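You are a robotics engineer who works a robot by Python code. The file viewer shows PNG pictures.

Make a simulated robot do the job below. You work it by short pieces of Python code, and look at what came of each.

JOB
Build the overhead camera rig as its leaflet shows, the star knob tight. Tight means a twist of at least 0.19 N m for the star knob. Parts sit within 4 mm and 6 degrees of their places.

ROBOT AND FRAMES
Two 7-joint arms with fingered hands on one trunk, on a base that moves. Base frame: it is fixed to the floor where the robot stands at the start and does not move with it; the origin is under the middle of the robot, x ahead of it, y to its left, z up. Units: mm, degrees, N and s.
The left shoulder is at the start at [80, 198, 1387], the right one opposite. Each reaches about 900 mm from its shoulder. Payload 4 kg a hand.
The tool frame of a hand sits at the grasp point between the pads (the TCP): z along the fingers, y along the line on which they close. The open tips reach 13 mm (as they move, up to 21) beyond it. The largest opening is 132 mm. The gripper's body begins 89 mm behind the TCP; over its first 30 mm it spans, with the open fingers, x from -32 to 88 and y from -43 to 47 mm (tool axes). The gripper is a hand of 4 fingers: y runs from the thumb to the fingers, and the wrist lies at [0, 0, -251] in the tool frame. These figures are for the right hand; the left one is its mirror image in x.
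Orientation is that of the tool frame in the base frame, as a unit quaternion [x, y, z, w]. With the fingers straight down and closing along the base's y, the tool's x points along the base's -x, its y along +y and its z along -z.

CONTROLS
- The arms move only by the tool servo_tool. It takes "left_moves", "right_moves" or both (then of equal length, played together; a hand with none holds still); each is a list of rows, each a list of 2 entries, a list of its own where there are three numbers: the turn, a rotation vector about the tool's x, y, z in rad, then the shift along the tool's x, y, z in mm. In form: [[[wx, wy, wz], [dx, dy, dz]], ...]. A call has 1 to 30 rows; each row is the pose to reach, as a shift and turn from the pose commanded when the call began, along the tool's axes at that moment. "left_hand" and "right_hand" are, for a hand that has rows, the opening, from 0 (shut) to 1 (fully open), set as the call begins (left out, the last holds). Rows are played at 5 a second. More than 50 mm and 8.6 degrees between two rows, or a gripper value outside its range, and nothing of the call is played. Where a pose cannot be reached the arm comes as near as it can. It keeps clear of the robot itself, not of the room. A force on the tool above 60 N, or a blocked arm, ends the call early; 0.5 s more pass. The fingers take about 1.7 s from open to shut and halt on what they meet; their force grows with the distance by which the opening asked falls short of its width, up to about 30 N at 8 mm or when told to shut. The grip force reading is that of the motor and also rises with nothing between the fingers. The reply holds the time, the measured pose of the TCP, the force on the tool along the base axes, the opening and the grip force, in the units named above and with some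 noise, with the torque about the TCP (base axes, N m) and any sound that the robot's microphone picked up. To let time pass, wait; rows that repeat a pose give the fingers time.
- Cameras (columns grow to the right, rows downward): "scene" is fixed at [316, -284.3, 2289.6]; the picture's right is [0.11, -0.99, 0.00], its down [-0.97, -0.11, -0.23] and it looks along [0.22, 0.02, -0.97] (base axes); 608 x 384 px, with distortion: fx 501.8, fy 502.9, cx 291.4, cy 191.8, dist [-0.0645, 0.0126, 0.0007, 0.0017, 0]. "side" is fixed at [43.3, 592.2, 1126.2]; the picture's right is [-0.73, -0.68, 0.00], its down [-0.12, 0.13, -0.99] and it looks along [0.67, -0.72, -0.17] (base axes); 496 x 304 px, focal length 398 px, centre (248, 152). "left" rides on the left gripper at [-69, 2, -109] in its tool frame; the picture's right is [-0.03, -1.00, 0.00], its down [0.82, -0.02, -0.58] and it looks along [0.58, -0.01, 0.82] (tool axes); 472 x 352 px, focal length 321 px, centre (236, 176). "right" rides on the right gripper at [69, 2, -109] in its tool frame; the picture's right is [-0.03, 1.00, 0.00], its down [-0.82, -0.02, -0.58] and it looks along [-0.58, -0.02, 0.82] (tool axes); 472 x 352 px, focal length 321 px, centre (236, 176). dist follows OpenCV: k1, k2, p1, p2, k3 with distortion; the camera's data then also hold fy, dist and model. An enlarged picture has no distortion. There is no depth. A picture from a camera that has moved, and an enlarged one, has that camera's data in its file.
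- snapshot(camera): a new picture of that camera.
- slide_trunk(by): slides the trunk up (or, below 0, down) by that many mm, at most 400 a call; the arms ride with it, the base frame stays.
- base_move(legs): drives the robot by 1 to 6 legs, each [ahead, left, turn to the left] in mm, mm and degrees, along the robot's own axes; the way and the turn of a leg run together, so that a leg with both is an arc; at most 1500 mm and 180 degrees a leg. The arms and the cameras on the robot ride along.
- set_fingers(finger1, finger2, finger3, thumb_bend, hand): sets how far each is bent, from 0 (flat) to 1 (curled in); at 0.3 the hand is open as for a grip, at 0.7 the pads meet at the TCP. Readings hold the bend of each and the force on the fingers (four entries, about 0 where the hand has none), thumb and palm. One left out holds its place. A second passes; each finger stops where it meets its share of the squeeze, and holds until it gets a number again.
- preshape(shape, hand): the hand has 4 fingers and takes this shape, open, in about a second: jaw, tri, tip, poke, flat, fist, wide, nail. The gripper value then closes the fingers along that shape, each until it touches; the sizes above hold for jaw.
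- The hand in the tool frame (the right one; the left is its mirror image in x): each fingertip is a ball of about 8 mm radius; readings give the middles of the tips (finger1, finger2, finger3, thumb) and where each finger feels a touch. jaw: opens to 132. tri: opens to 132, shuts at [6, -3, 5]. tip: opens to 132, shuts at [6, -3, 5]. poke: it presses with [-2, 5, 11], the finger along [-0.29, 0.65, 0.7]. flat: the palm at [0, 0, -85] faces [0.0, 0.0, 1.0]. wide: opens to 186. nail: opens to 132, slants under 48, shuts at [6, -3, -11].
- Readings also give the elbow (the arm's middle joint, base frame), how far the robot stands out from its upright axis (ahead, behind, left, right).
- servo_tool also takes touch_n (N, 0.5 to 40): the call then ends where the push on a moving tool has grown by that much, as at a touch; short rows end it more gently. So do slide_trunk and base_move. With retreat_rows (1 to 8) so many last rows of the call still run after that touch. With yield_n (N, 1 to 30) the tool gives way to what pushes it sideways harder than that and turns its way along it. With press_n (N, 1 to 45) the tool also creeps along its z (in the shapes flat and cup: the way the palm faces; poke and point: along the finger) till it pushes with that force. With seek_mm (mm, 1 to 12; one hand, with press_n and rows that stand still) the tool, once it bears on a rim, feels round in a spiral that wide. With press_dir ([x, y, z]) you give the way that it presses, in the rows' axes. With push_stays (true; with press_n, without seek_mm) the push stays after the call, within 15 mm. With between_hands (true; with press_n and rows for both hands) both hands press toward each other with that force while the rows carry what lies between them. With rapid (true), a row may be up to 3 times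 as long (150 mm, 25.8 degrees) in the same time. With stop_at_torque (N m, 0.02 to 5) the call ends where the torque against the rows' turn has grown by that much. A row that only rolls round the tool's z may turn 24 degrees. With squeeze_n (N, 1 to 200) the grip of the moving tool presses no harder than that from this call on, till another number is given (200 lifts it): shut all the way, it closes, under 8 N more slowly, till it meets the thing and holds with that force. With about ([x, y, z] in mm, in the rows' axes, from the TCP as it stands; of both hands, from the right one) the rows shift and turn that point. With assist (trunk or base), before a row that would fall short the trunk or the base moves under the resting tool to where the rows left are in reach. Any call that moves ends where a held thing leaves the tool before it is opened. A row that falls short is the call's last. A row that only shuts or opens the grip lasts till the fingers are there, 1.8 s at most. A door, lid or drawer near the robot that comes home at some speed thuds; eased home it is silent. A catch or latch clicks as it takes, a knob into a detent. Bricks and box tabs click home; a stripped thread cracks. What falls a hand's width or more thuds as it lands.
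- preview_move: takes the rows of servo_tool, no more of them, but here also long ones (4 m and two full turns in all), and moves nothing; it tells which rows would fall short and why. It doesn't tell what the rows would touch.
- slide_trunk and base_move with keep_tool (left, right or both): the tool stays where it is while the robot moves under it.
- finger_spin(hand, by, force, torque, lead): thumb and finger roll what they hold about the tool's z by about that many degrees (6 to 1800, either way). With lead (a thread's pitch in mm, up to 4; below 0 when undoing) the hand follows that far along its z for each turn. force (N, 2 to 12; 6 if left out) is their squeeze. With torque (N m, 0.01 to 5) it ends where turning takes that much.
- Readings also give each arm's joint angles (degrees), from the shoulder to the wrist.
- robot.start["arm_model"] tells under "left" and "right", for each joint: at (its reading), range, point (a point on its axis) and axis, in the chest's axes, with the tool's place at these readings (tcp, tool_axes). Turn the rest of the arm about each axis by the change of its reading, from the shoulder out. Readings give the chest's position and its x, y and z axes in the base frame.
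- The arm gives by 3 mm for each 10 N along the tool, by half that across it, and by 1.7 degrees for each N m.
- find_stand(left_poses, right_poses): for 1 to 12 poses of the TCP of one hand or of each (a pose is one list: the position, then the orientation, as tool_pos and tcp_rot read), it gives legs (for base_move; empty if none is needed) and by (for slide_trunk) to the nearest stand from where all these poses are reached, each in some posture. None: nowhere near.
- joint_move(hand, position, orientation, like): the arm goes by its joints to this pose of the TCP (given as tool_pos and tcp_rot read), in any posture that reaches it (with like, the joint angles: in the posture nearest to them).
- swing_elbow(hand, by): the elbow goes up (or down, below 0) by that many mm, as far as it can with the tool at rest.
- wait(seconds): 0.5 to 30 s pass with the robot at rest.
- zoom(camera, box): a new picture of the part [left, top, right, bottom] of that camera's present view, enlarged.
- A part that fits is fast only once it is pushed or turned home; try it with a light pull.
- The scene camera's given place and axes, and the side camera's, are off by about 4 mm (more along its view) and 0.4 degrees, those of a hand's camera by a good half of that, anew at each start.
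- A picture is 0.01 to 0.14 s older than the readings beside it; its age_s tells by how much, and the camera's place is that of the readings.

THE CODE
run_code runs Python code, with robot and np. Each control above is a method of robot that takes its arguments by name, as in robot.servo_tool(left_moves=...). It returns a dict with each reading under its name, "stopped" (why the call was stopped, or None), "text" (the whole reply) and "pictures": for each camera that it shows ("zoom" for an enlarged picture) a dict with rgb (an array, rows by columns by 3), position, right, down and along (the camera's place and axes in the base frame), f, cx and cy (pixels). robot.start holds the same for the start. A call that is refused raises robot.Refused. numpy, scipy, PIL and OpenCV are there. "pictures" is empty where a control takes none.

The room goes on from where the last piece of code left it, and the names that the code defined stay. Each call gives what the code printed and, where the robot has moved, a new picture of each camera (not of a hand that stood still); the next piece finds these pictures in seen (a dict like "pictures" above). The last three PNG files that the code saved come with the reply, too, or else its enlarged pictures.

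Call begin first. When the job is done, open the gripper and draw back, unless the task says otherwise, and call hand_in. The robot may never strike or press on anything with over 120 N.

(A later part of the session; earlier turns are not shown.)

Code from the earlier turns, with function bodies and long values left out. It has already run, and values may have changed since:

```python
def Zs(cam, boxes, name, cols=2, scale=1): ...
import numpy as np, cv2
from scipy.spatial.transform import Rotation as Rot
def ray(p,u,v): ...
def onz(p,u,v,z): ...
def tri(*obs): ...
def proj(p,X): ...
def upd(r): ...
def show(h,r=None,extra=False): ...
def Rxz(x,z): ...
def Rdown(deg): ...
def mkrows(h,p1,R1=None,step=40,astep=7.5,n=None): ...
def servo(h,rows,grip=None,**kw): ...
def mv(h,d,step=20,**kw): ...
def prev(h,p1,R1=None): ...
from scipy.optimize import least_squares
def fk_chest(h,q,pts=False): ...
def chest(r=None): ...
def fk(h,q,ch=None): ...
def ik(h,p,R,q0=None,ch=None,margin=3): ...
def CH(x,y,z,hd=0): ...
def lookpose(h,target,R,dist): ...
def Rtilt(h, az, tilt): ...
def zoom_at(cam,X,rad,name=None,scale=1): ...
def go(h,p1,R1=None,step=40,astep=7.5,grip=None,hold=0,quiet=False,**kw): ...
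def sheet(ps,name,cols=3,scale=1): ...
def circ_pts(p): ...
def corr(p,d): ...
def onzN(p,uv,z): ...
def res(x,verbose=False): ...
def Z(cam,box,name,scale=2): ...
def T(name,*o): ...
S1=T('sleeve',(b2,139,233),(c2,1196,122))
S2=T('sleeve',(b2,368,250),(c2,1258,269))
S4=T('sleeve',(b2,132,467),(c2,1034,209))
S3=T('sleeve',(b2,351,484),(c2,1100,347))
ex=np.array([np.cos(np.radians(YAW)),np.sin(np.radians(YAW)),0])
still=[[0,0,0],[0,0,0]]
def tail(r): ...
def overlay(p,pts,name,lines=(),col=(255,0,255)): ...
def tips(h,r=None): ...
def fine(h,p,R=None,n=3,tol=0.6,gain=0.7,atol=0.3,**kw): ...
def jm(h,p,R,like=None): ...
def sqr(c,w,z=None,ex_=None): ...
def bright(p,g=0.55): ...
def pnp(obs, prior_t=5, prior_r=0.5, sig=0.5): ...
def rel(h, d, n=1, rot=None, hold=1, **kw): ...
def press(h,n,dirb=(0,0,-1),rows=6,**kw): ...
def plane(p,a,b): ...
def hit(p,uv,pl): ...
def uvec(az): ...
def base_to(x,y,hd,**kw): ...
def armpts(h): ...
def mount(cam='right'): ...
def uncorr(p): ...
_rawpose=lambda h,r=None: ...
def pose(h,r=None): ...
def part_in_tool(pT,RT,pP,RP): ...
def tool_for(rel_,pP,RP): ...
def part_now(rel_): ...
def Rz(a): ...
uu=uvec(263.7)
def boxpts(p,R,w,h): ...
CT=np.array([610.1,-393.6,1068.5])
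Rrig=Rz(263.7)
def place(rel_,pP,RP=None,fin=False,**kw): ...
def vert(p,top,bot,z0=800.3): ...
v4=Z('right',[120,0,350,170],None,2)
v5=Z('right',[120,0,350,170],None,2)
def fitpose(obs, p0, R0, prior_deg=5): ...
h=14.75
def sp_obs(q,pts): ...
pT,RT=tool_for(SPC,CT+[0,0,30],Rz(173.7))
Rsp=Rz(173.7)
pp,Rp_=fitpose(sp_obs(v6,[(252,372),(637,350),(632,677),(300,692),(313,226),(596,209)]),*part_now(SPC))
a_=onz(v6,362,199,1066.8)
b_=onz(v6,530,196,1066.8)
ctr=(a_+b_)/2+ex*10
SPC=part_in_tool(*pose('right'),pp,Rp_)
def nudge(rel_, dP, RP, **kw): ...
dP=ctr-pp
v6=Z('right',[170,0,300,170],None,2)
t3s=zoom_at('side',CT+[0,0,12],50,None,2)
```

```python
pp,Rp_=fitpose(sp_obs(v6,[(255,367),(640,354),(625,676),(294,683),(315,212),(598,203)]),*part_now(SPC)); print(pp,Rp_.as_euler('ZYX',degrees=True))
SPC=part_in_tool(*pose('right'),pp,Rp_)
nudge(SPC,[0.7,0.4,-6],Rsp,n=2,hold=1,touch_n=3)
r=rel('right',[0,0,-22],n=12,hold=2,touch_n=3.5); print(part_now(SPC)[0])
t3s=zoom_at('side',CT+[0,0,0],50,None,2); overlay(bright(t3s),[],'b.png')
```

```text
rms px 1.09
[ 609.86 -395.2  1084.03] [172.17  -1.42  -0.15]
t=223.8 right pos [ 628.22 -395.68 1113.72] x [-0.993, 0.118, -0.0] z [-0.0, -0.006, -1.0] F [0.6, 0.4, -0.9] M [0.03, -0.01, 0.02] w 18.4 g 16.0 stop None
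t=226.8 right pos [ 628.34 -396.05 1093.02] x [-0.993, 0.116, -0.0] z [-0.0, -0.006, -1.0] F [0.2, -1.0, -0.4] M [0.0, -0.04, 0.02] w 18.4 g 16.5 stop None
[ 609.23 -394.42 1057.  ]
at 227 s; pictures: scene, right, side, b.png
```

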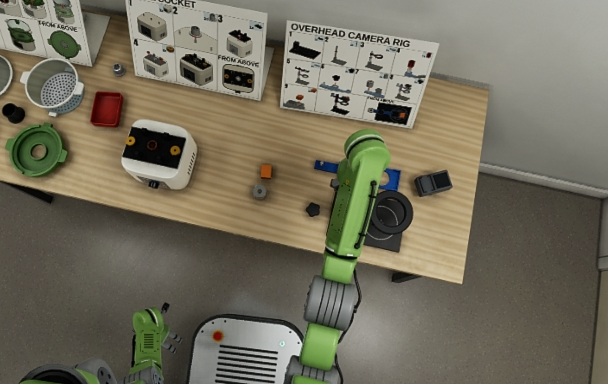

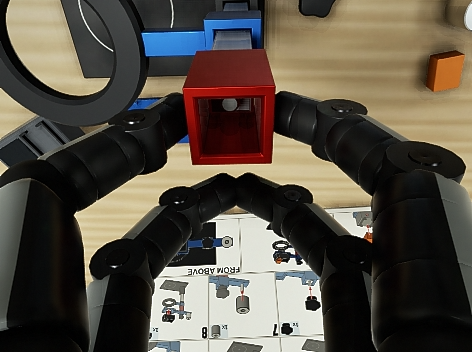

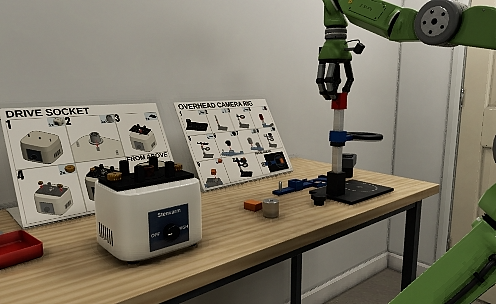

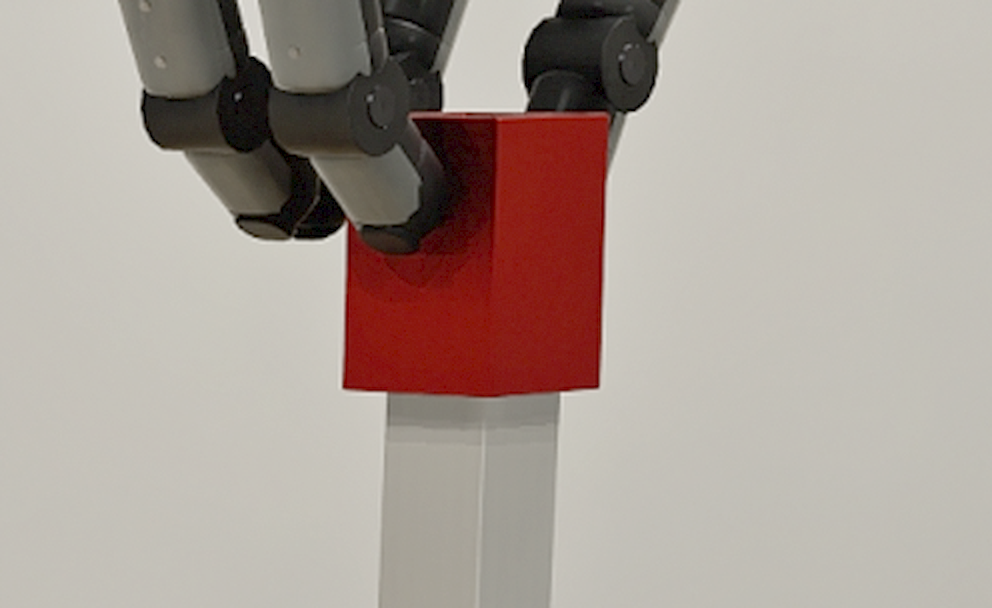

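```python
r=rel('right',[0,0,-50],n=12,hold=0,touch_n=5); print(part_now(SPC)[0])
if not r['stopped']:
    r=rel('right',[0,0,-16],n=10,hold=1,touch_n=4); print(part_now(SPC)[0])
t3s=zoom_at('side',CT+[0,0,-50],60,None,2); overlay(bright(t3s),[],'b.png')
```

```text
t=229.6 right pos [ 628.24 -396.45 1042.02] x [-0.993, 0.116, -0.0] z [-0.0, -0.006, -1.0] F [-0.5, -0.7, -0.7] M [0.02, -0.01, 0.05] w 18.4 g 16.1 stop None
[ 609.13 -394.82 1006.  ]
t=232.0 right pos [ 629.38 -396.02 1031.75] x [-0.993, 0.114, -0.002] z [0.002, -0.006, -1.0] F [0.3, -0.3, 1.3] M [-0.02, 0.0, -0.01] w 18.5 g 15.9 stop stopped in row 10 (right hand): the force on the tool changed by as much as was asked; the commanded pose now lies on the row's line, as far along as the tool got
[ 610.33 -394.44  995.7 ]
at 232 s; pictures: scene, right, side, b.png
```

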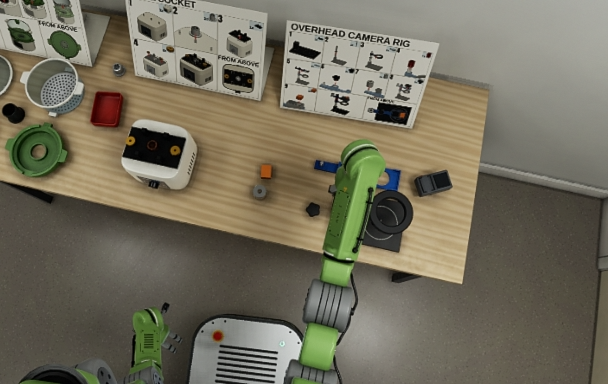

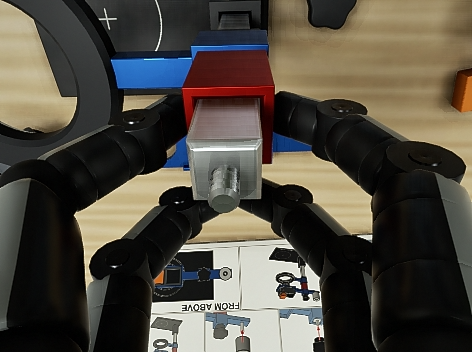

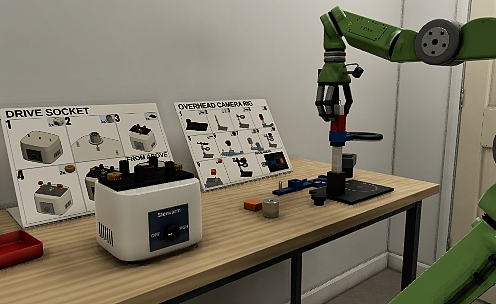

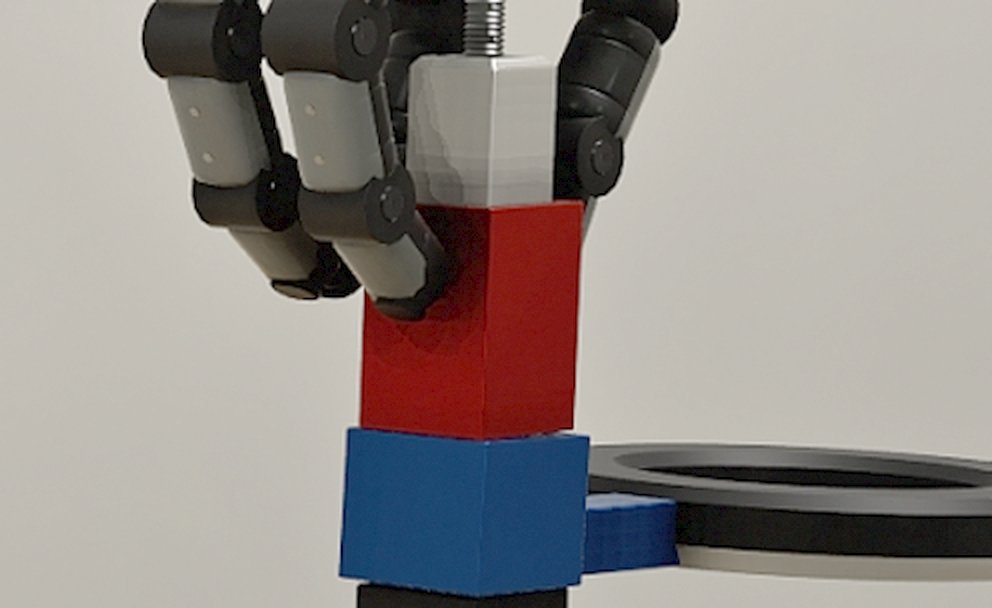

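```python
servo('right',[still]*2,0.5,squeeze_n=200); show('right')
rel('right',[0,0,95],n=6,hold=2)
BA=(S1+S2+S3+S4)/4; print(BA, np.degrees(np.arctan2(*(S1+S4-S2-S3)[1::-1]))%360)
def segd(a,b,c):
    a=a[:2];b=b[:2];c=c[:2];t=np.clip((c-a)@(b-a)/((b-a)@(b-a)),0,1);return np.linalg.norm(a+t*(b-a)-c)
Rb=Rtilt('right',264.3,20); Tb=np.array([BA[0],BA[1],820.])-Rb.apply([0,0,4.5])
for b in [(150,0,1380,0),(200,50,1380,0),(150,-50,1380,0),(150,50,1380,-15)]:
    ch=CH(*b); q,e=ik('right',Tb,Rb,q0=[15,25,25,40,140,110,-40],ch=ch); P=fk_chest('right',q,True)[2]; P=ch[0]+P@ch[1].T
    print(b,q.round(0),round(e,1),P[3:6].round(0).tolist(),segd(P[3],P[5],CT).round(0))
Tp=CT+[0,0,50]
for b in [(40,-130,1400,0),(0,-130,1400,0),(40,-50,1400,0),(40,-130,1430,0)]:
    for dz in [0,-60]:
        q,e=ik('right',Tp+[0,0,dz],Rb,q0=[5,20,70,20,120,140,-60],ch=CH(*b)); print(b,dz,q.round(0),round(e,1))
```

```text
t=233.6 right pos [ 628.74 -396.85 1031.72] x [-0.993, 0.116, -0.0] z [-0.0, -0.006, -1.0] F [0.5, -0.7, -0.4] M [0.02, -0.03, -0.01] w 66.5 g 0.0 stop None
t=235.3 right pos [ 629.17 -395.27 1127.19] x [-0.993, 0.116, -0.004] z [0.004, -0.006, -1.0] F [0.5, -0.6, -0.3] M [-0.02, -0.02, -0.04] w 66.2 g 0.1 stop None
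[ 747.87 -388.51  828.75] 264.07411883139656
(150, 0, 1380, 0) [ 11.  37.  10.  30. 132.  92. -28.] 0.0 [[471.0, -245.0, 1159.0], [558.0, -262.0, 1104.0], [757.0, -301.0, 1060.0]] 119.0
(200, 50, 1380, 0) [ 18.  22.  21.  41. 131.  96. -39.] 0.0 [[471.0, -209.0, 1127.0], [560.0, -238.0, 1082.0], [757.0, -301.0, 1060.0]] 133.0
(150, -50, 1380, 0) [  6.  33.  13.  33. 131.  96. -26.] 0.0 [[465.0, -271.0, 1151.0], [554.0, -280.0, 1098.0], [757.0, -301.0, 1060.0]] 107.0
(150, 50, 1380, -15) [ -1.  61. -12.  19. 138.  75. -21.] 27.0 [[463.0, -231.0, 1218.0], [538.0, -250.0, 1148.0], [725.0, -296.0, 1071.0]] 122.0
(40, -130, 1400, 0) 0 [ -2.  13.  82.  15. 102. 144. -57.] 0.0
(40, -130, 1400, 0) -60 [ -2.   9.  72.  24. 107. 137. -50.] 0.0
(0, -130, 1400, 0) 0 [ -2.  26.  67.  14. 105. 140. -53.] 0.0
(0, -130, 1400, 0) -60 [ -2.  23.  60.  21. 111. 133. -46.] 0.0
(40, -50, 1400, 0) 0 [  7.  14.  79.  17. 105. 139. -62.] 0.0
(40, -50, 1400, 0) -60 [  7.  10.  71.  25. 111. 132. -55.] 0.0
(40, -130, 1430, 0) 0 [ -2.  11.  77.  20. 104. 141. -54.] 0.0
(40, -130, 1430, 0) -60 [ -2.   9.  68.  27. 111. 133. -46.] 0.0
at 235 s; pictures: scene, right, side
```

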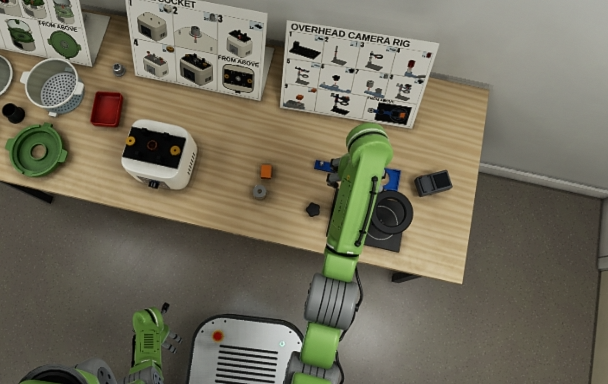

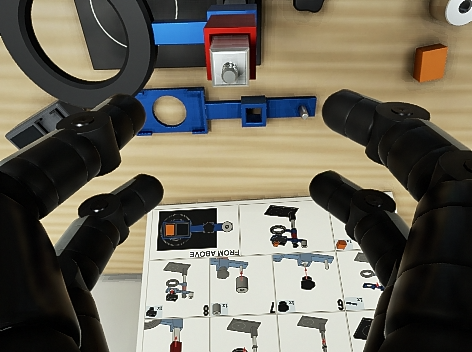

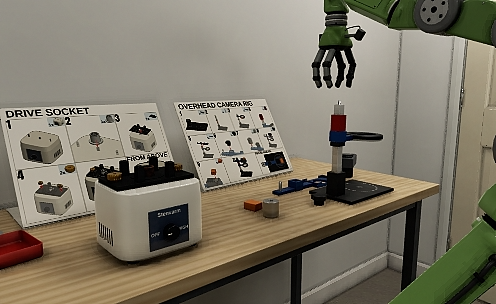

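```python
go('right',[620,-300,1125],Rdown(200))
go('right',[615,-330,1115],Rb,grip=0.42)
base_to(180,40,0); show('right',extra=True)
prev('right',Tb+[0,0,200],Rb); prev('right',Tb,Rb)
go('right',Tb+[0,0,270],Rb)
go('right',Tb+[0,0,70],Rb,step=25,hold=2); show('right',extra=True); P=armpts('right'); print(P[3:],segd(P[3],P[5],CT))
a1=zoom_at('right',BA,40,'a.png',2)
```

```text
t=236.6 right pos [ 618.49 -299.51 1125.12] x [-0.939, -0.343, -0.001] z [-0.001, 0.004, -1.0] F [0.2, 0.1, 0.2] M [0.01, 0.01, 0.05] w 66.2 g 0.0 stop None
t=239.2 right pos [ 615.97 -331.91 1114.6 ] x [-0.092, -0.934, 0.346] z [-0.034, -0.344, -0.938] F [0.5, -0.5, -0.1] M [-0.01, -0.02, 0.03] w 55.5 g 0.0 stop None
base [180.5, 42.6, -0.0] None 
t=241.5 right pos [ 755.59 -163.58 1115.46] x [-0.091, -0.933, 0.347] z [-0.035, -0.345, -0.938] F [-0.6, 0.7, -0.4] M [0.0, 0.01, -0.02] w 55.5 g 0.1 stop None
  joints [-9.0, 17.4, 83.0, 9.1, 97.3, 149.4, -54.6] elbow [464.9, -125.7, 1284.7] tips [[17.9, 35.3, 5.4], [-17.1, 35.6, 4.7], [-17.4, -34.4, 5.3], [19.6, -35.7, 5.2]] ff [0.0, 0.1, 0.0, 0.0, 0.0, 0.0] base [180.5, 42.6, -0.0] chest [183.2, 42.5, 1377.2]
every row is in reach
right fingertips at the last pose, as now bent (base frame): [[711.0, -403.0, 1025.0], [715.0, -369.0, 1012.0], [784.0, -377.0, 1012.0], [782.0, -411.0, 1025.0]]
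every row is in reach
right fingertips at the last pose, as now bent (base frame): [[711.0, -403.0, 825.0], [715.0, -369.0, 812.0], [785.0, -376.0, 813.0], [782.0, -411.0, 825.0]]
t=243.6 right pos [ 746.19 -388.53 1093.  ] x [-0.096, -0.936, 0.339] z [-0.033, -0.337, -0.941] F [0.5, -0.1, -0.1] M [-0.03, 0.03, -0.01] w 55.5 g 0.0 stop None
t=246.1 right pos [ 747.79 -386.73  894.1 ] x [-0.096, -0.936, 0.339] z [-0.033, -0.337, -0.941] F [0.3, 0.4, -0.4] M [-0.01, 0.03, -0.03] w 55.5 g 0.1 stop None
t=246.1 right pos [ 747.79 -386.73  894.1 ] x [-0.096, -0.936, 0.339] z [-0.033, -0.337, -0.941] F [0.3, 0.4, -0.4] M [-0.01, 0.03, -0.03] w 55.5 g 0.1 stop None
  joints [16.1, 16.2, 44.5, 30.1, 127.2, 105.3, -43.3] elbow [463.2, -215.1, 1165.3] tips [[17.9, 35.3, 5.4], [-18.5, 36.3, 5.7], [-17.4, -34.4, 5.3], [19.6, -35.7, 5.2]] ff [0.0, 0.0, 0.0, 0.0, 0.0, 0.0] base [180.4, 42.5, -0.0] chest [181.6, 40.9, 1375.2]
[[ 461. -215. 1164.]
 [ 555. -242. 1129.]
 [ 754. -300. 1132.]
 [ 752. -324. 1066.]] 129.98642571171922
at 246 s; pictures: scene, right, left, side, a.png
```

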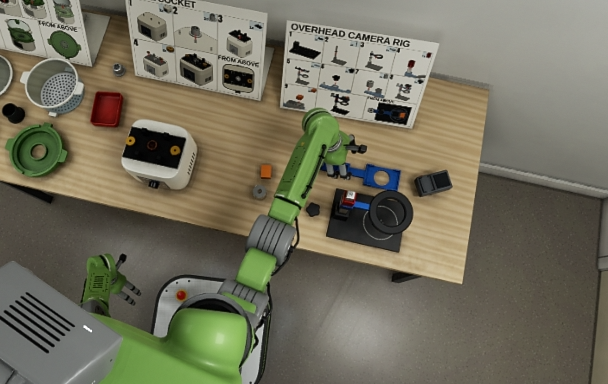

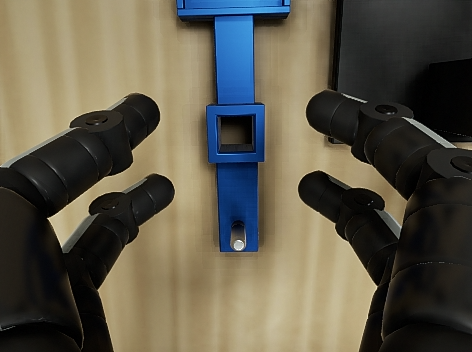

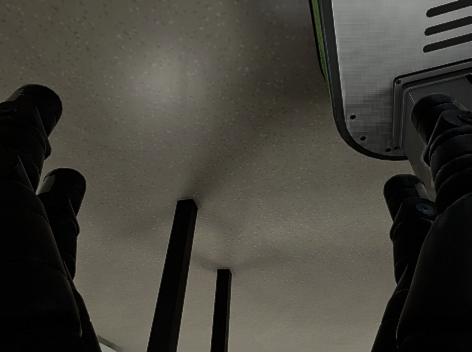

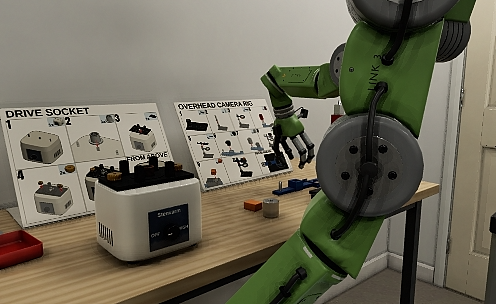

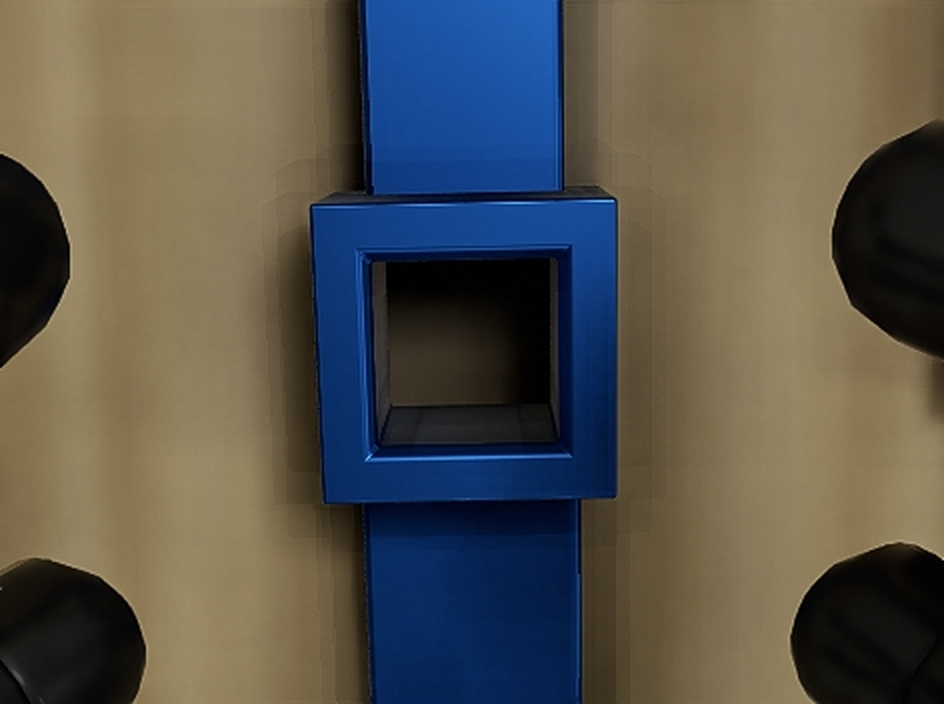

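```python
cs=[onz(a1,u_,v_,830) for u_,v_ in [(310,206),(617,198),(616,497),(324,503)]]
print(np.mean(cs,0),[np.linalg.norm(cs[i]-cs[(i+1)%4]).round(1) for i in range(4)],[np.degrees(np.arctan2(*(cs[i]-cs[(i+1)%4])[1::-1])).round(1) for i in range(4)])
BA=np.mean(cs,0); Rb=Rtilt('right',264.1,20); Tb=np.array([BA[0],BA[1],819.])-Rb.apply([0,0,4.5]); print(Tb)
servo('right',[still],0.37)
go('right',Tb+[0,0,22],Rb,step=12,hold=1,touch_n=4)
go('right',Tb,Rb,step=5,hold=2,touch_n=4)
a2=Z('right',[120,50,350,230],None,2); overlay(bright(a2,0.8),list(tips('right'))+cs,'a.png'); print(tips('right'))
```

```text
[ 747.79 -389.19  830.  ] [np.float64(33.9), np.float64(33.8), np.float64(33.8), np.float64(33.7)] [np.float64(-5.7), np.float64(-96.0), np.float64(174.2), np.float64(84.2)]
[ 747.95 -387.65  823.23]
t=249.6 right pos [ 748.45 -388.06  845.82] x [-0.094, -0.933, 0.349] z [-0.037, -0.347, -0.937] F [-0.5, -0.2, 0.1] M [-0.02, 0.04, 0.02] w 47.7 g 0.1 stop None
t=251.1 right pos [ 747.44 -388.77  822.54] x [-0.095, -0.935, 0.341] z [-0.04, -0.338, -0.94] F [-0.4, -0.2, -0.5] M [-0.04, -0.02, 0.02] w 47.7 g 0.1 stop None
[[ 714.46 -404.41  824.14]
 [ 717.69 -369.6   812.01]
 [ 780.29 -376.7   811.4 ]
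 [ 777.47 -411.44  824.12]]
at 251 s; pictures: scene, right, side, a.png
```

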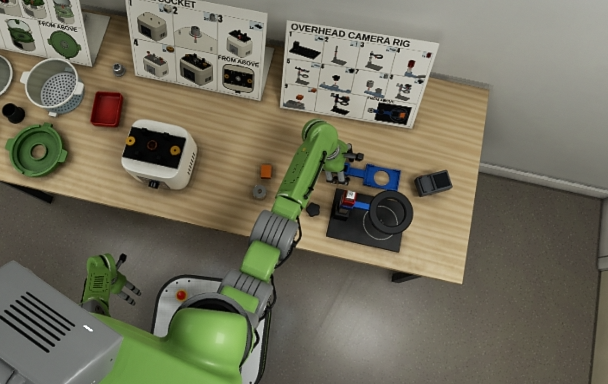

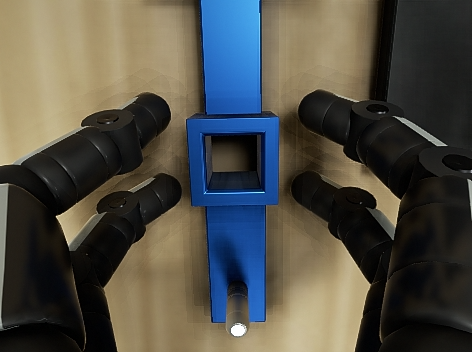

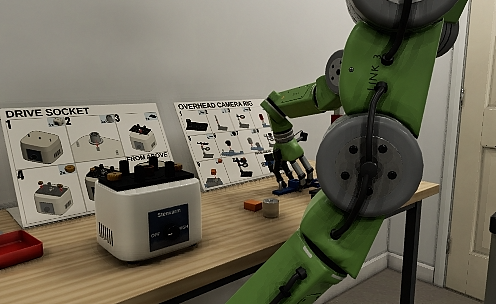

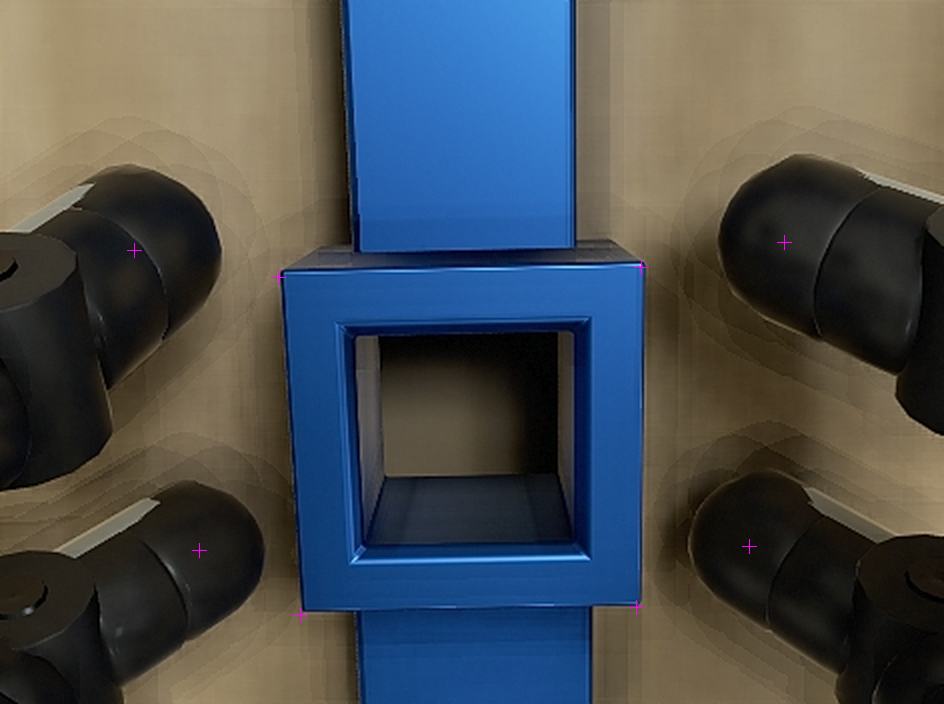

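```python
rel('right',-uu*1.1+[0,0,0.5],n=1,hold=1)
r=servo('right',[still]*8,0.0,squeeze_n=12); show('right',extra=True)
r=servo('right',[still]*4,0.0,squeeze_n=24); show('right',extra=True)
pG,RG=pose('right')
a3=Z('right',[120,50,350,230],None,2); overlay(bright(a3,0.8),[],'a.png'); a3f=Z('right',[0,0,472,352],None,2)
rel('right',[0,0,15],n=6,hold=3); show('right',extra=True)
a4=Z('right',[120,50,350,230],None,2); overlay(bright(a4,0.8),[],'b.png')
```

```text
t=251.6 right pos [ 747.24 -388.27  822.64] x [-0.095, -0.935, 0.341] z [-0.04, -0.338, -0.94] F [0.1, 1.0, -1.0] M [-0.01, -0.05, -0.01] w 47.7 g 0.1 stop None
t=254.8 right pos [ 747.44 -387.17  823.24] x [-0.095, -0.935, 0.341] z [-0.04, -0.338, -0.94] F [-0.2, 0.6, -0.1] M [0.04, 0.01, 0.0] w 29.9 g 11.6 stop None
  joints [16.1, 23.7, 29.4, 26.8, 132.5, 92.2, -33.8] elbow [472.6, -217.9, 1145.4] tips [[17.8, 23.0, 5.6], [-17.4, 22.8, 4.9], [-18.4, -22.5, 5.3], [19.0, -22.2, 5.8]] ff [10.1, 10.7, 10.1, 0.0, 10.7, 0.0] base [180.4, 42.5, -0.0] chest [182.0, 40.6, 1375.2]
t=255.7 right pos [ 747.84 -387.77  823.14] x [-0.095, -0.935, 0.341] z [-0.04, -0.338, -0.94] F [-0.3, 0.0, -0.3] M [0.04, -0.03, 0.03] w 29.8 g 17.0 stop None
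  joints [16.1, 24.1, 29.2, 26.6, 132.6, 92.1, -33.9] elbow [472.1, -219.4, 1149.9] tips [[17.9, 22.2, 4.7], [-18.4, 21.3, 4.4], [-18.4, -22.5, 5.3], [19.0, -20.7, 4.9]] ff [15.1, 16.1, 14.7, 0.1, 16.6, 0.0] base [180.4, 42.5, -0.0] chest [182.0, 40.7, 1375.2]
t=257.6 right pos [ 748.16 -387.21  837.87] x [-0.094, -0.937, 0.336] z [-0.038, -0.334, -0.942] F [-0.4, 0.3, -2.6] M [0.06, -0.05, 0.03] w 29.3 g 24.5 stop None
t=257.6 right pos [ 748.16 -387.21  837.87] x [-0.094, -0.937, 0.336] z [-0.038, -0.334, -0.942] F [-0.4, 0.3, -2.6] M [0.06, -0.05, 0.03] w 29.3 g 24.5 stop None
  joints [16.1, 21.9, 32.7, 27.8, 131.5, 95.3, -36.1] elbow [472.4, -219.5, 1149.9] tips [[17.9, 22.2, 4.7], [-18.4, 21.3, 4.4], [-17.5, -21.0, 4.0], [19.0, -20.7, 4.9]] ff [20.8, 21.1, 20.6, 0.0, 20.7, 0.0] base [180.4, 42.5, -0.0] chest [182.1, 40.6, 1375.2]
at 258 s; pictures: scene, right, side, a.png, b.png
```

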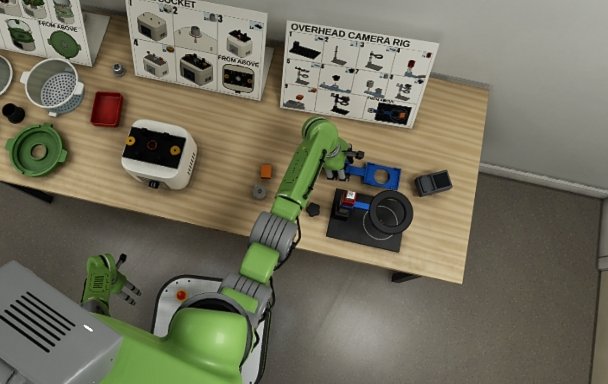

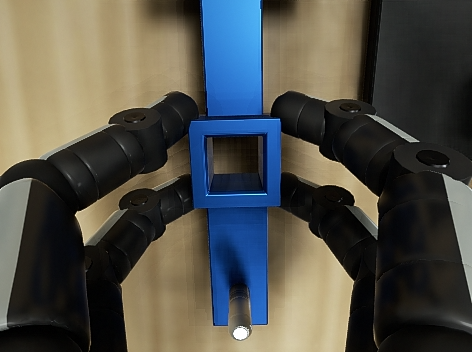

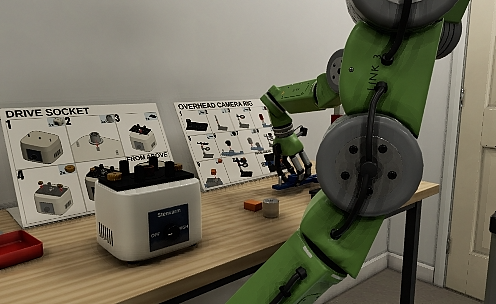

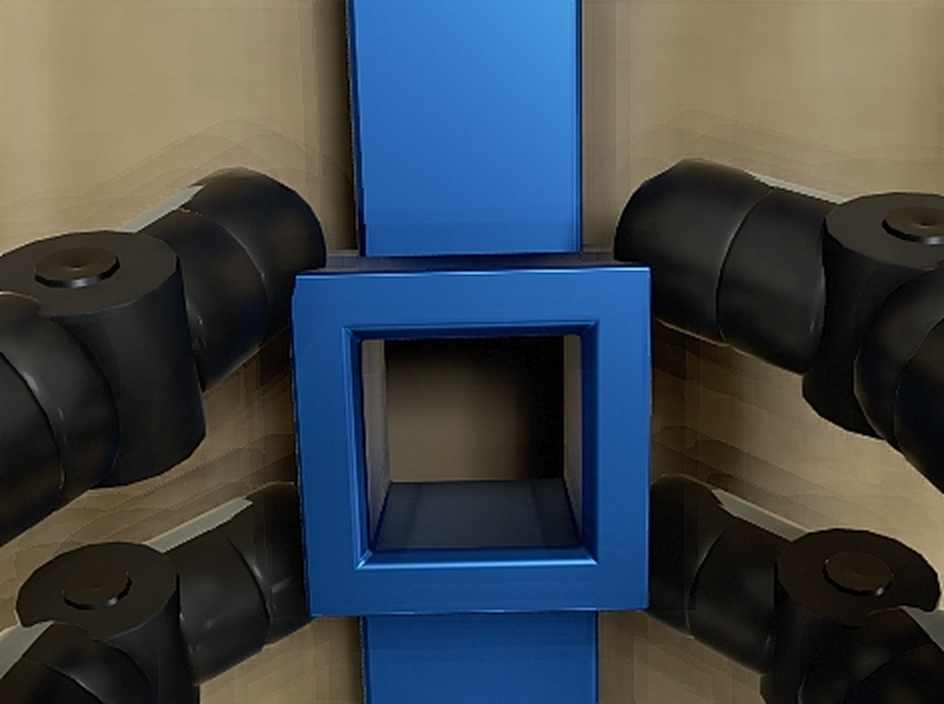

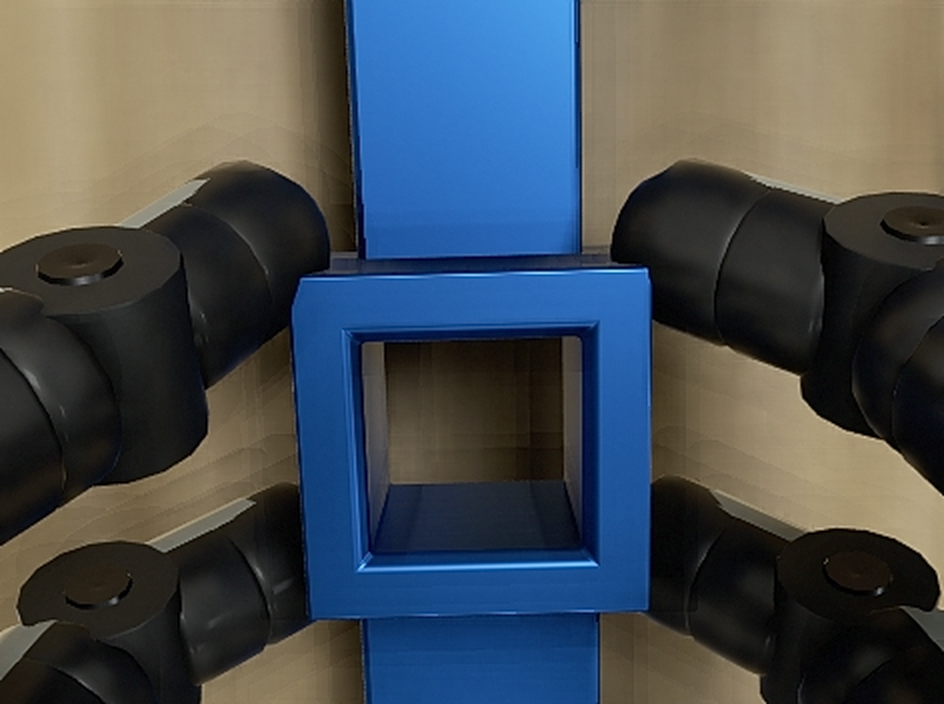

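```python
cs=[onz(a3,u_,v_,830.3) for u_,v_ in [(290,273),(651,266),(648,609),(309,615)]]
print(np.mean(cs,0),[np.linalg.norm(cs[i]-cs[(i+1)%4]).round(1) for i in range(4)],[np.degrees(np.arctan2(*(cs[i]-cs[(i+1)%4])[1::-1])).round(1) for i in range(4)])
c_=np.mean(cs,0)
ARM=part_in_tool(pG,RG,c_-[0,0,30]-uu*0.25,Rz(264.1))
upd(robot.wait(seconds=2))
a5=Z('right',[120,50,350,230],None,2); print('diff',np.abs(a5['rgb'].astype(float)-a4['rgb']).mean()); overlay(bright(a5,0.8),[],'a.png')
rel('right',[0,0,100],n=6,hold=1)
rel('right',[0,0,190],n=8,hold=2); show('right',extra=True); print(part_now(ARM)[0])
```

```text
[ 747.16 -388.18  830.3 ] [np.float64(33.8), np.float64(34.1), np.float64(34.2), np.float64(34.1)] [np.float64(-6.1), np.float64(-95.6), np.float64(173.9), np.float64(83.8)]
diff 2.293021916730868
t=261.2 right pos [ 748.13 -386.97  939.72] x [-0.096, -0.935, 0.342] z [-0.035, -0.34, -0.94] F [0.3, 0.1, -2.3] M [0.09, 0.01, 0.01] w 29.3 g 24.0 stop None
t=263.3 right pos [ 747.63 -386.97 1129.22] x [-0.096, -0.935, 0.342] z [-0.035, -0.34, -0.94] F [1.3, 1.1, -1.8] M [0.07, 0.0, -0.02] w 29.6 g 23.9 stop None
t=263.3 right pos [ 747.63 -386.97 1129.22] x [-0.096, -0.935, 0.342] z [-0.035, -0.34, -0.94] F [1.3, 1.1, -1.8] M [0.07, 0.0, -0.02] w 29.6 g 23.9 stop None
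  joints [16.1, 21.1, 75.6, 17.2, 105.3, 139.9, -72.0] elbow [472.4, -215.9, 1274.9] tips [[18.1, 20.7, 3.0], [-18.4, 21.3, 4.4], [-17.5, -21.0, 4.0], [19.0, -20.7, 4.9]] ff [20.6, 20.9, 21.0, 0.1, 19.8, 0.0] base [180.4, 42.5, -0.0] chest [181.5, 40.7, 1378.0]
[ 747.07 -387.16 1106.37]
at 263 s; pictures: scene, right, side, a.png
```

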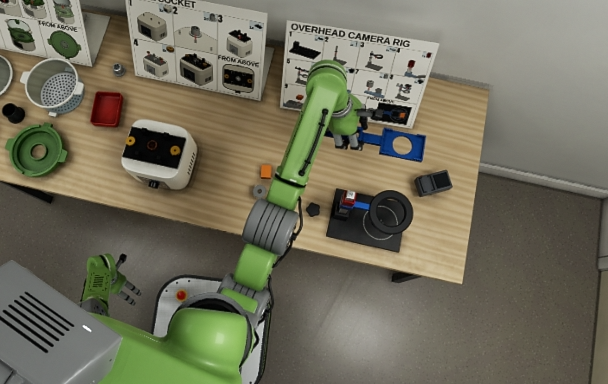

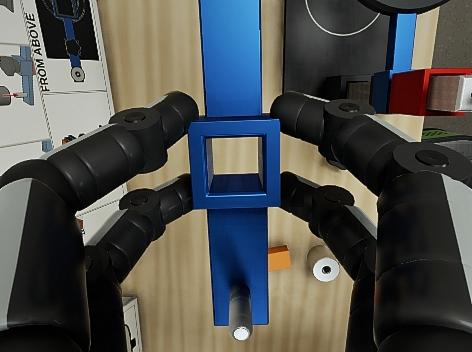

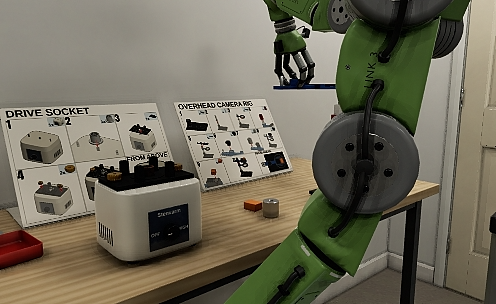

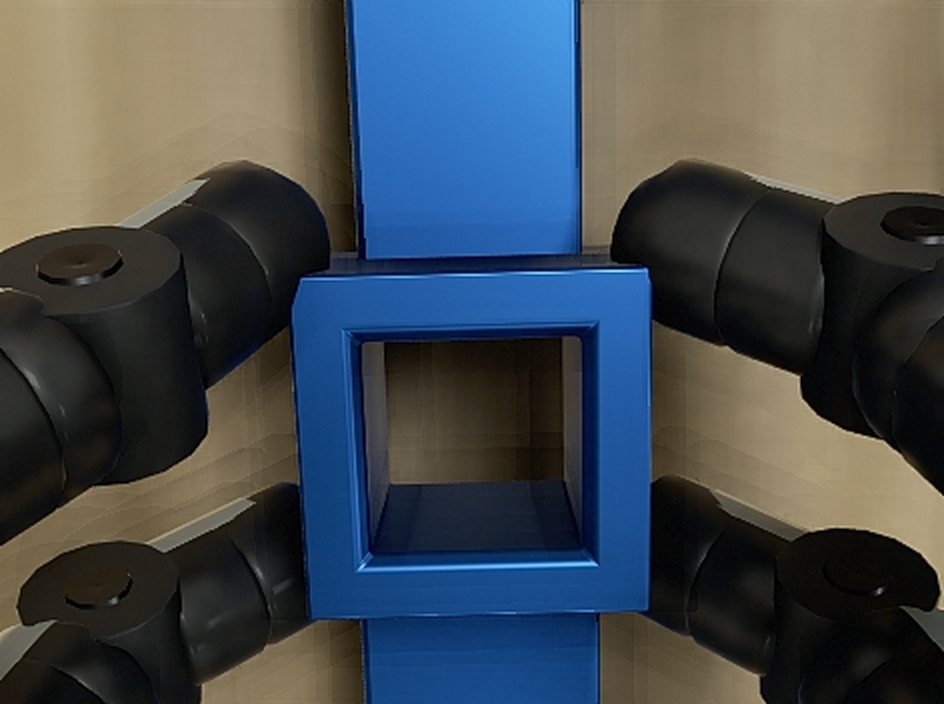

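```python
rel('right',[0,165,3],n=8,hold=2); print(part_now(ARM)[0])
base_to(42,-130,0); print(part_now(ARM)[0])
place(ARM,CT+[0,0,30],Rrig,step=10,hold=2)
place(ARM,CT+[0,0,17],Rrig,step=5,hold=2,touch_n=4); show('right',extra=True)
a6=Z('right',[170,100,300,220],None,2); overlay(bright(a6,0.8),boxpts(*part_now(ARM),34,30)[4:]+[CT+[0,0,12.4]],'a.png',[sqr(CT,16.6)])
t3s=zoom_at('side',CT+[0,0,12],50,None,2); overlay(bright(t3s),boxpts(*part_now(ARM),34,30),'b.png')
```

```text
t=266.2 right pos [ 747.2  -221.65 1131.81] x [-0.095, -0.935, 0.342] z [-0.038, -0.34, -0.94] F [0.3, 0.5, -2.1] M [0.08, 0.01, 0.0] w 29.6 g 24.3 stop None
[ 746.57 -221.84 1108.96]
base [41.1, -126.5, -0.1] None 
[ 607.72 -393.91 1109.45]
t=269.9 right pos [ 612.17 -391.36 1121.23] x [-0.103, -0.935, 0.338] z [-0.041, -0.335, -0.941] F [0.5, -0.1, -1.3] M [0.09, -0.03, 0.03] w 29.6 g 23.8 stop None
   part [ 611.55 -391.46 1098.38] [-96.38   0.16   0.08]
t=271.1 right pos [ 609.8  -395.42 1107.56] x [-0.102, -0.932, 0.347] z [-0.04, -0.345, -0.938] F [-1.2, 0.0, -2.1] M [0.08, 0.0, -0.01] w 29.6 g 24.1 stop None
   part [ 609.2  -395.74 1084.71] [-96.28  -0.41   0.17]
t=271.1 right pos [ 609.8  -395.42 1107.56] x [-0.102, -0.932, 0.347] z [-0.04, -0.345, -0.938] F [-1.2, 0.0, -2.1] M [0.08, 0.0, -0.01] w 29.6 g 24.1 stop None
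  joints [-2.3, 12.8, 80.7, 19.4, 94.2, 152.4, -64.3] elbow [323.5, -320.2, 1258.0] tips [[18.1, 20.7, 3.0], [-18.4, 21.3, 4.4], [-17.5, -21.0, 4.0], [19.0, -20.7, 4.9]] ff [21.3, 21.5, 20.9, 0.0, 23.4, 0.0] base [41.2, -126.4, -0.1] chest [43.7, -129.4, 1376.2]
at 271 s; pictures: scene, right, left, side, a.png, b.png
```

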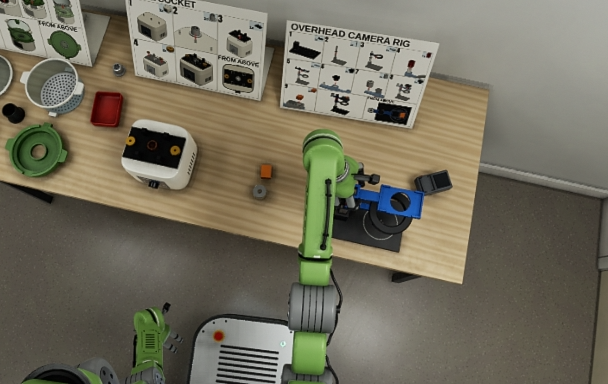

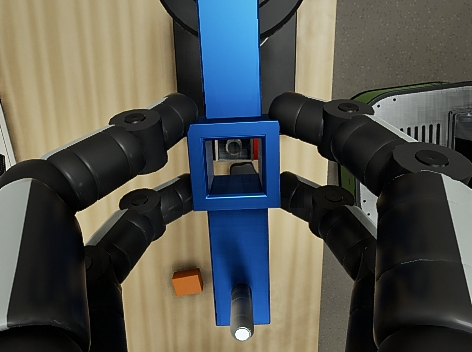

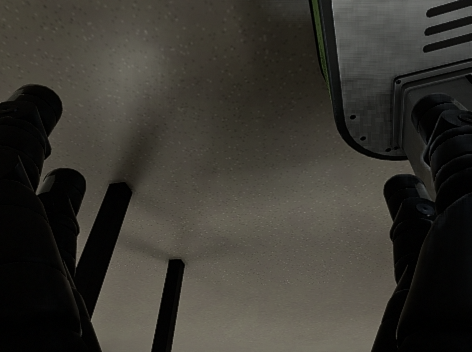

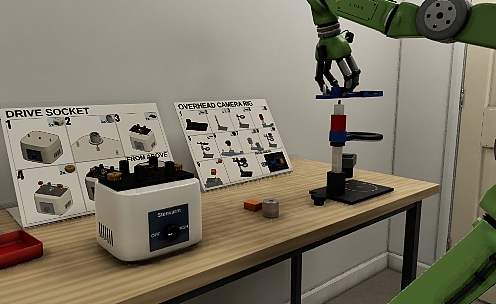

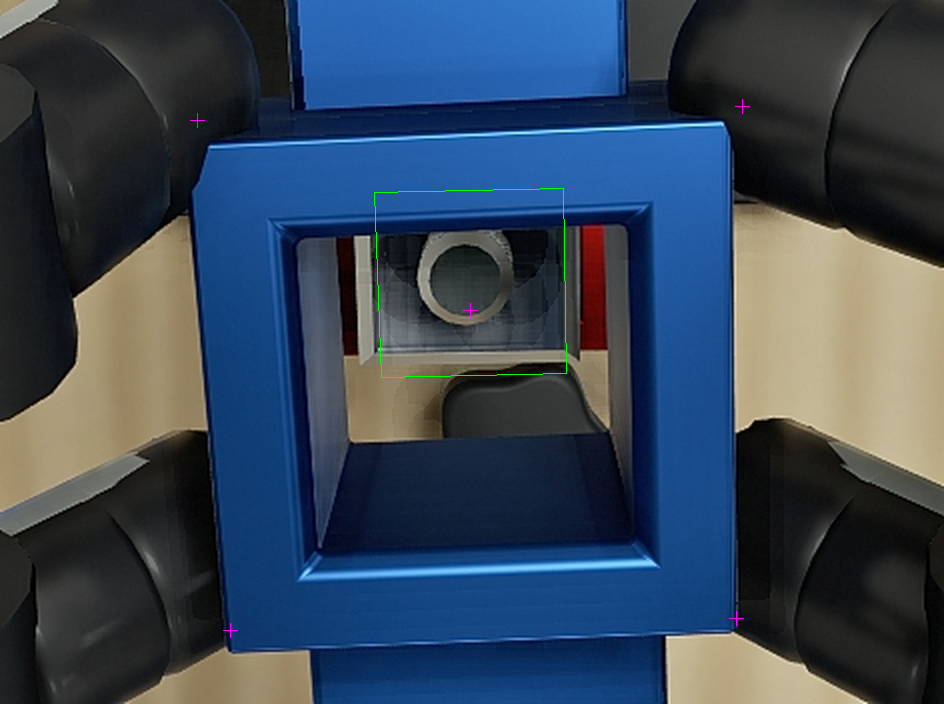

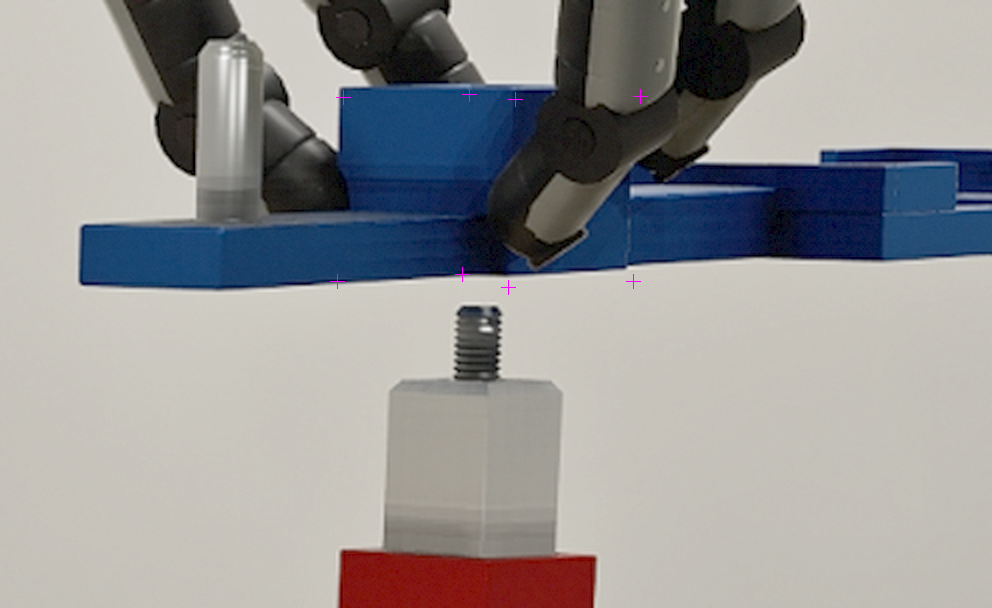

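```python
def arm_obs(q,mouth,outer,low=None):
    o=[(q,*uv,np.array(X,float)) for uv,X in zip(mouth,[(12,12,30),(12,-12,30),(-12,-12,30),(-12,12,30)])]
    o+=[(q,*uv,np.array(X,float)) for uv,X in zip(outer,[(-17,17,30),(-17,-17,30)])]
    if low: o+=[(q,*uv,np.array(X,float)) for uv,X in zip(low,[(-10.4,10.4,1.7),(-10.4,-10.4,1.7)])]
    return o
pp,Rp_=fitpose(arm_obs(a6,[(268,219),(653,203),(660,567),(298,581)],[(230,653),(737,633)],[(349,442),(609,432)]),*part_now(ARM),prior_deg=0.3); print(pp,Rp_.as_euler('ZYX',degrees=True))
print('stud',onz(a6,466,281,1081),onz(a6,466,281,pp[2]-6.3)); a_=onz(a6,359,364,1066.8); b_=onz(a6,579,359,1066.8); print((a_+b_)/2+uu*10,np.linalg.norm(a_-b_),np.degrees(np.arctan2(*(a_-b_)[1::-1])))
```

```text
rms px 0.99
[ 609.64 -394.93 1085.88] [-95.18  -0.55   0.03]
stud [ 610.12 -396.12 1081.  ] [ 610.17 -395.87 1079.58]
[ 610.26 -396.25 1066.8 ] 19.960634811151344 -6.3225598377653105
at 271 s; pictures: none, as the robot has not moved
```

```python
ARM=part_in_tool(*pose('right'),pp,Rp_)
nudge(ARM,[0.55,-1.1,-8],Rrig,n=3,hold=1,touch_n=4)
r=rel('right',[0,0,-22],n=12,hold=1,touch_n=5); print(part_now(ARM)[0])
if not r['stopped']:
    r=rel('right',[0,0,-21],n=12,hold=1,touch_n=5); print(part_now(ARM)[0])
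a7=Z('right',[170,100,300,220],None,2); overlay(bright(a7,0.8),[],'a.png')
t3s=zoom_at('side',CT+[0,0,-20],60,None,2); overlay(bright(t3s),[],'b.png')
```

```text
t=272.1 right pos [ 610.8  -394.96 1100.04] x [-0.12, -0.934, 0.337] z [-0.054, -0.333, -0.941] F [-0.2, 0.2, -1.5] M [0.07, -0.02, -0.01] w 29.6 g 23.7 stop None
t=275.1 right pos [ 610.65 -395.55 1078.7 ] x [-0.12, -0.933, 0.338] z [-0.052, -0.335, -0.941] F [0.5, 0.5, -2.5] M [0.11, 0.01, 0.0] w 29.6 g 24.0 stop None
[ 610.39 -394.83 1057.03]
t=278.1 right pos [ 608.95 -395.15 1062.7 ] x [-0.12, -0.933, 0.338] z [-0.052, -0.335, -0.941] F [-1.1, -0.9, 0.8] M [0.13, -0.04, 0.03] w 29.5 g 23.4 stop stopped in row 13 (right hand): the force on the tool changed by as much as was asked; the commanded pose now lies on the row's line, as far along as the tool got
[ 608.69 -394.43 1041.03]
at 278 s; pictures: scene, right, side, a.png, b.png
```

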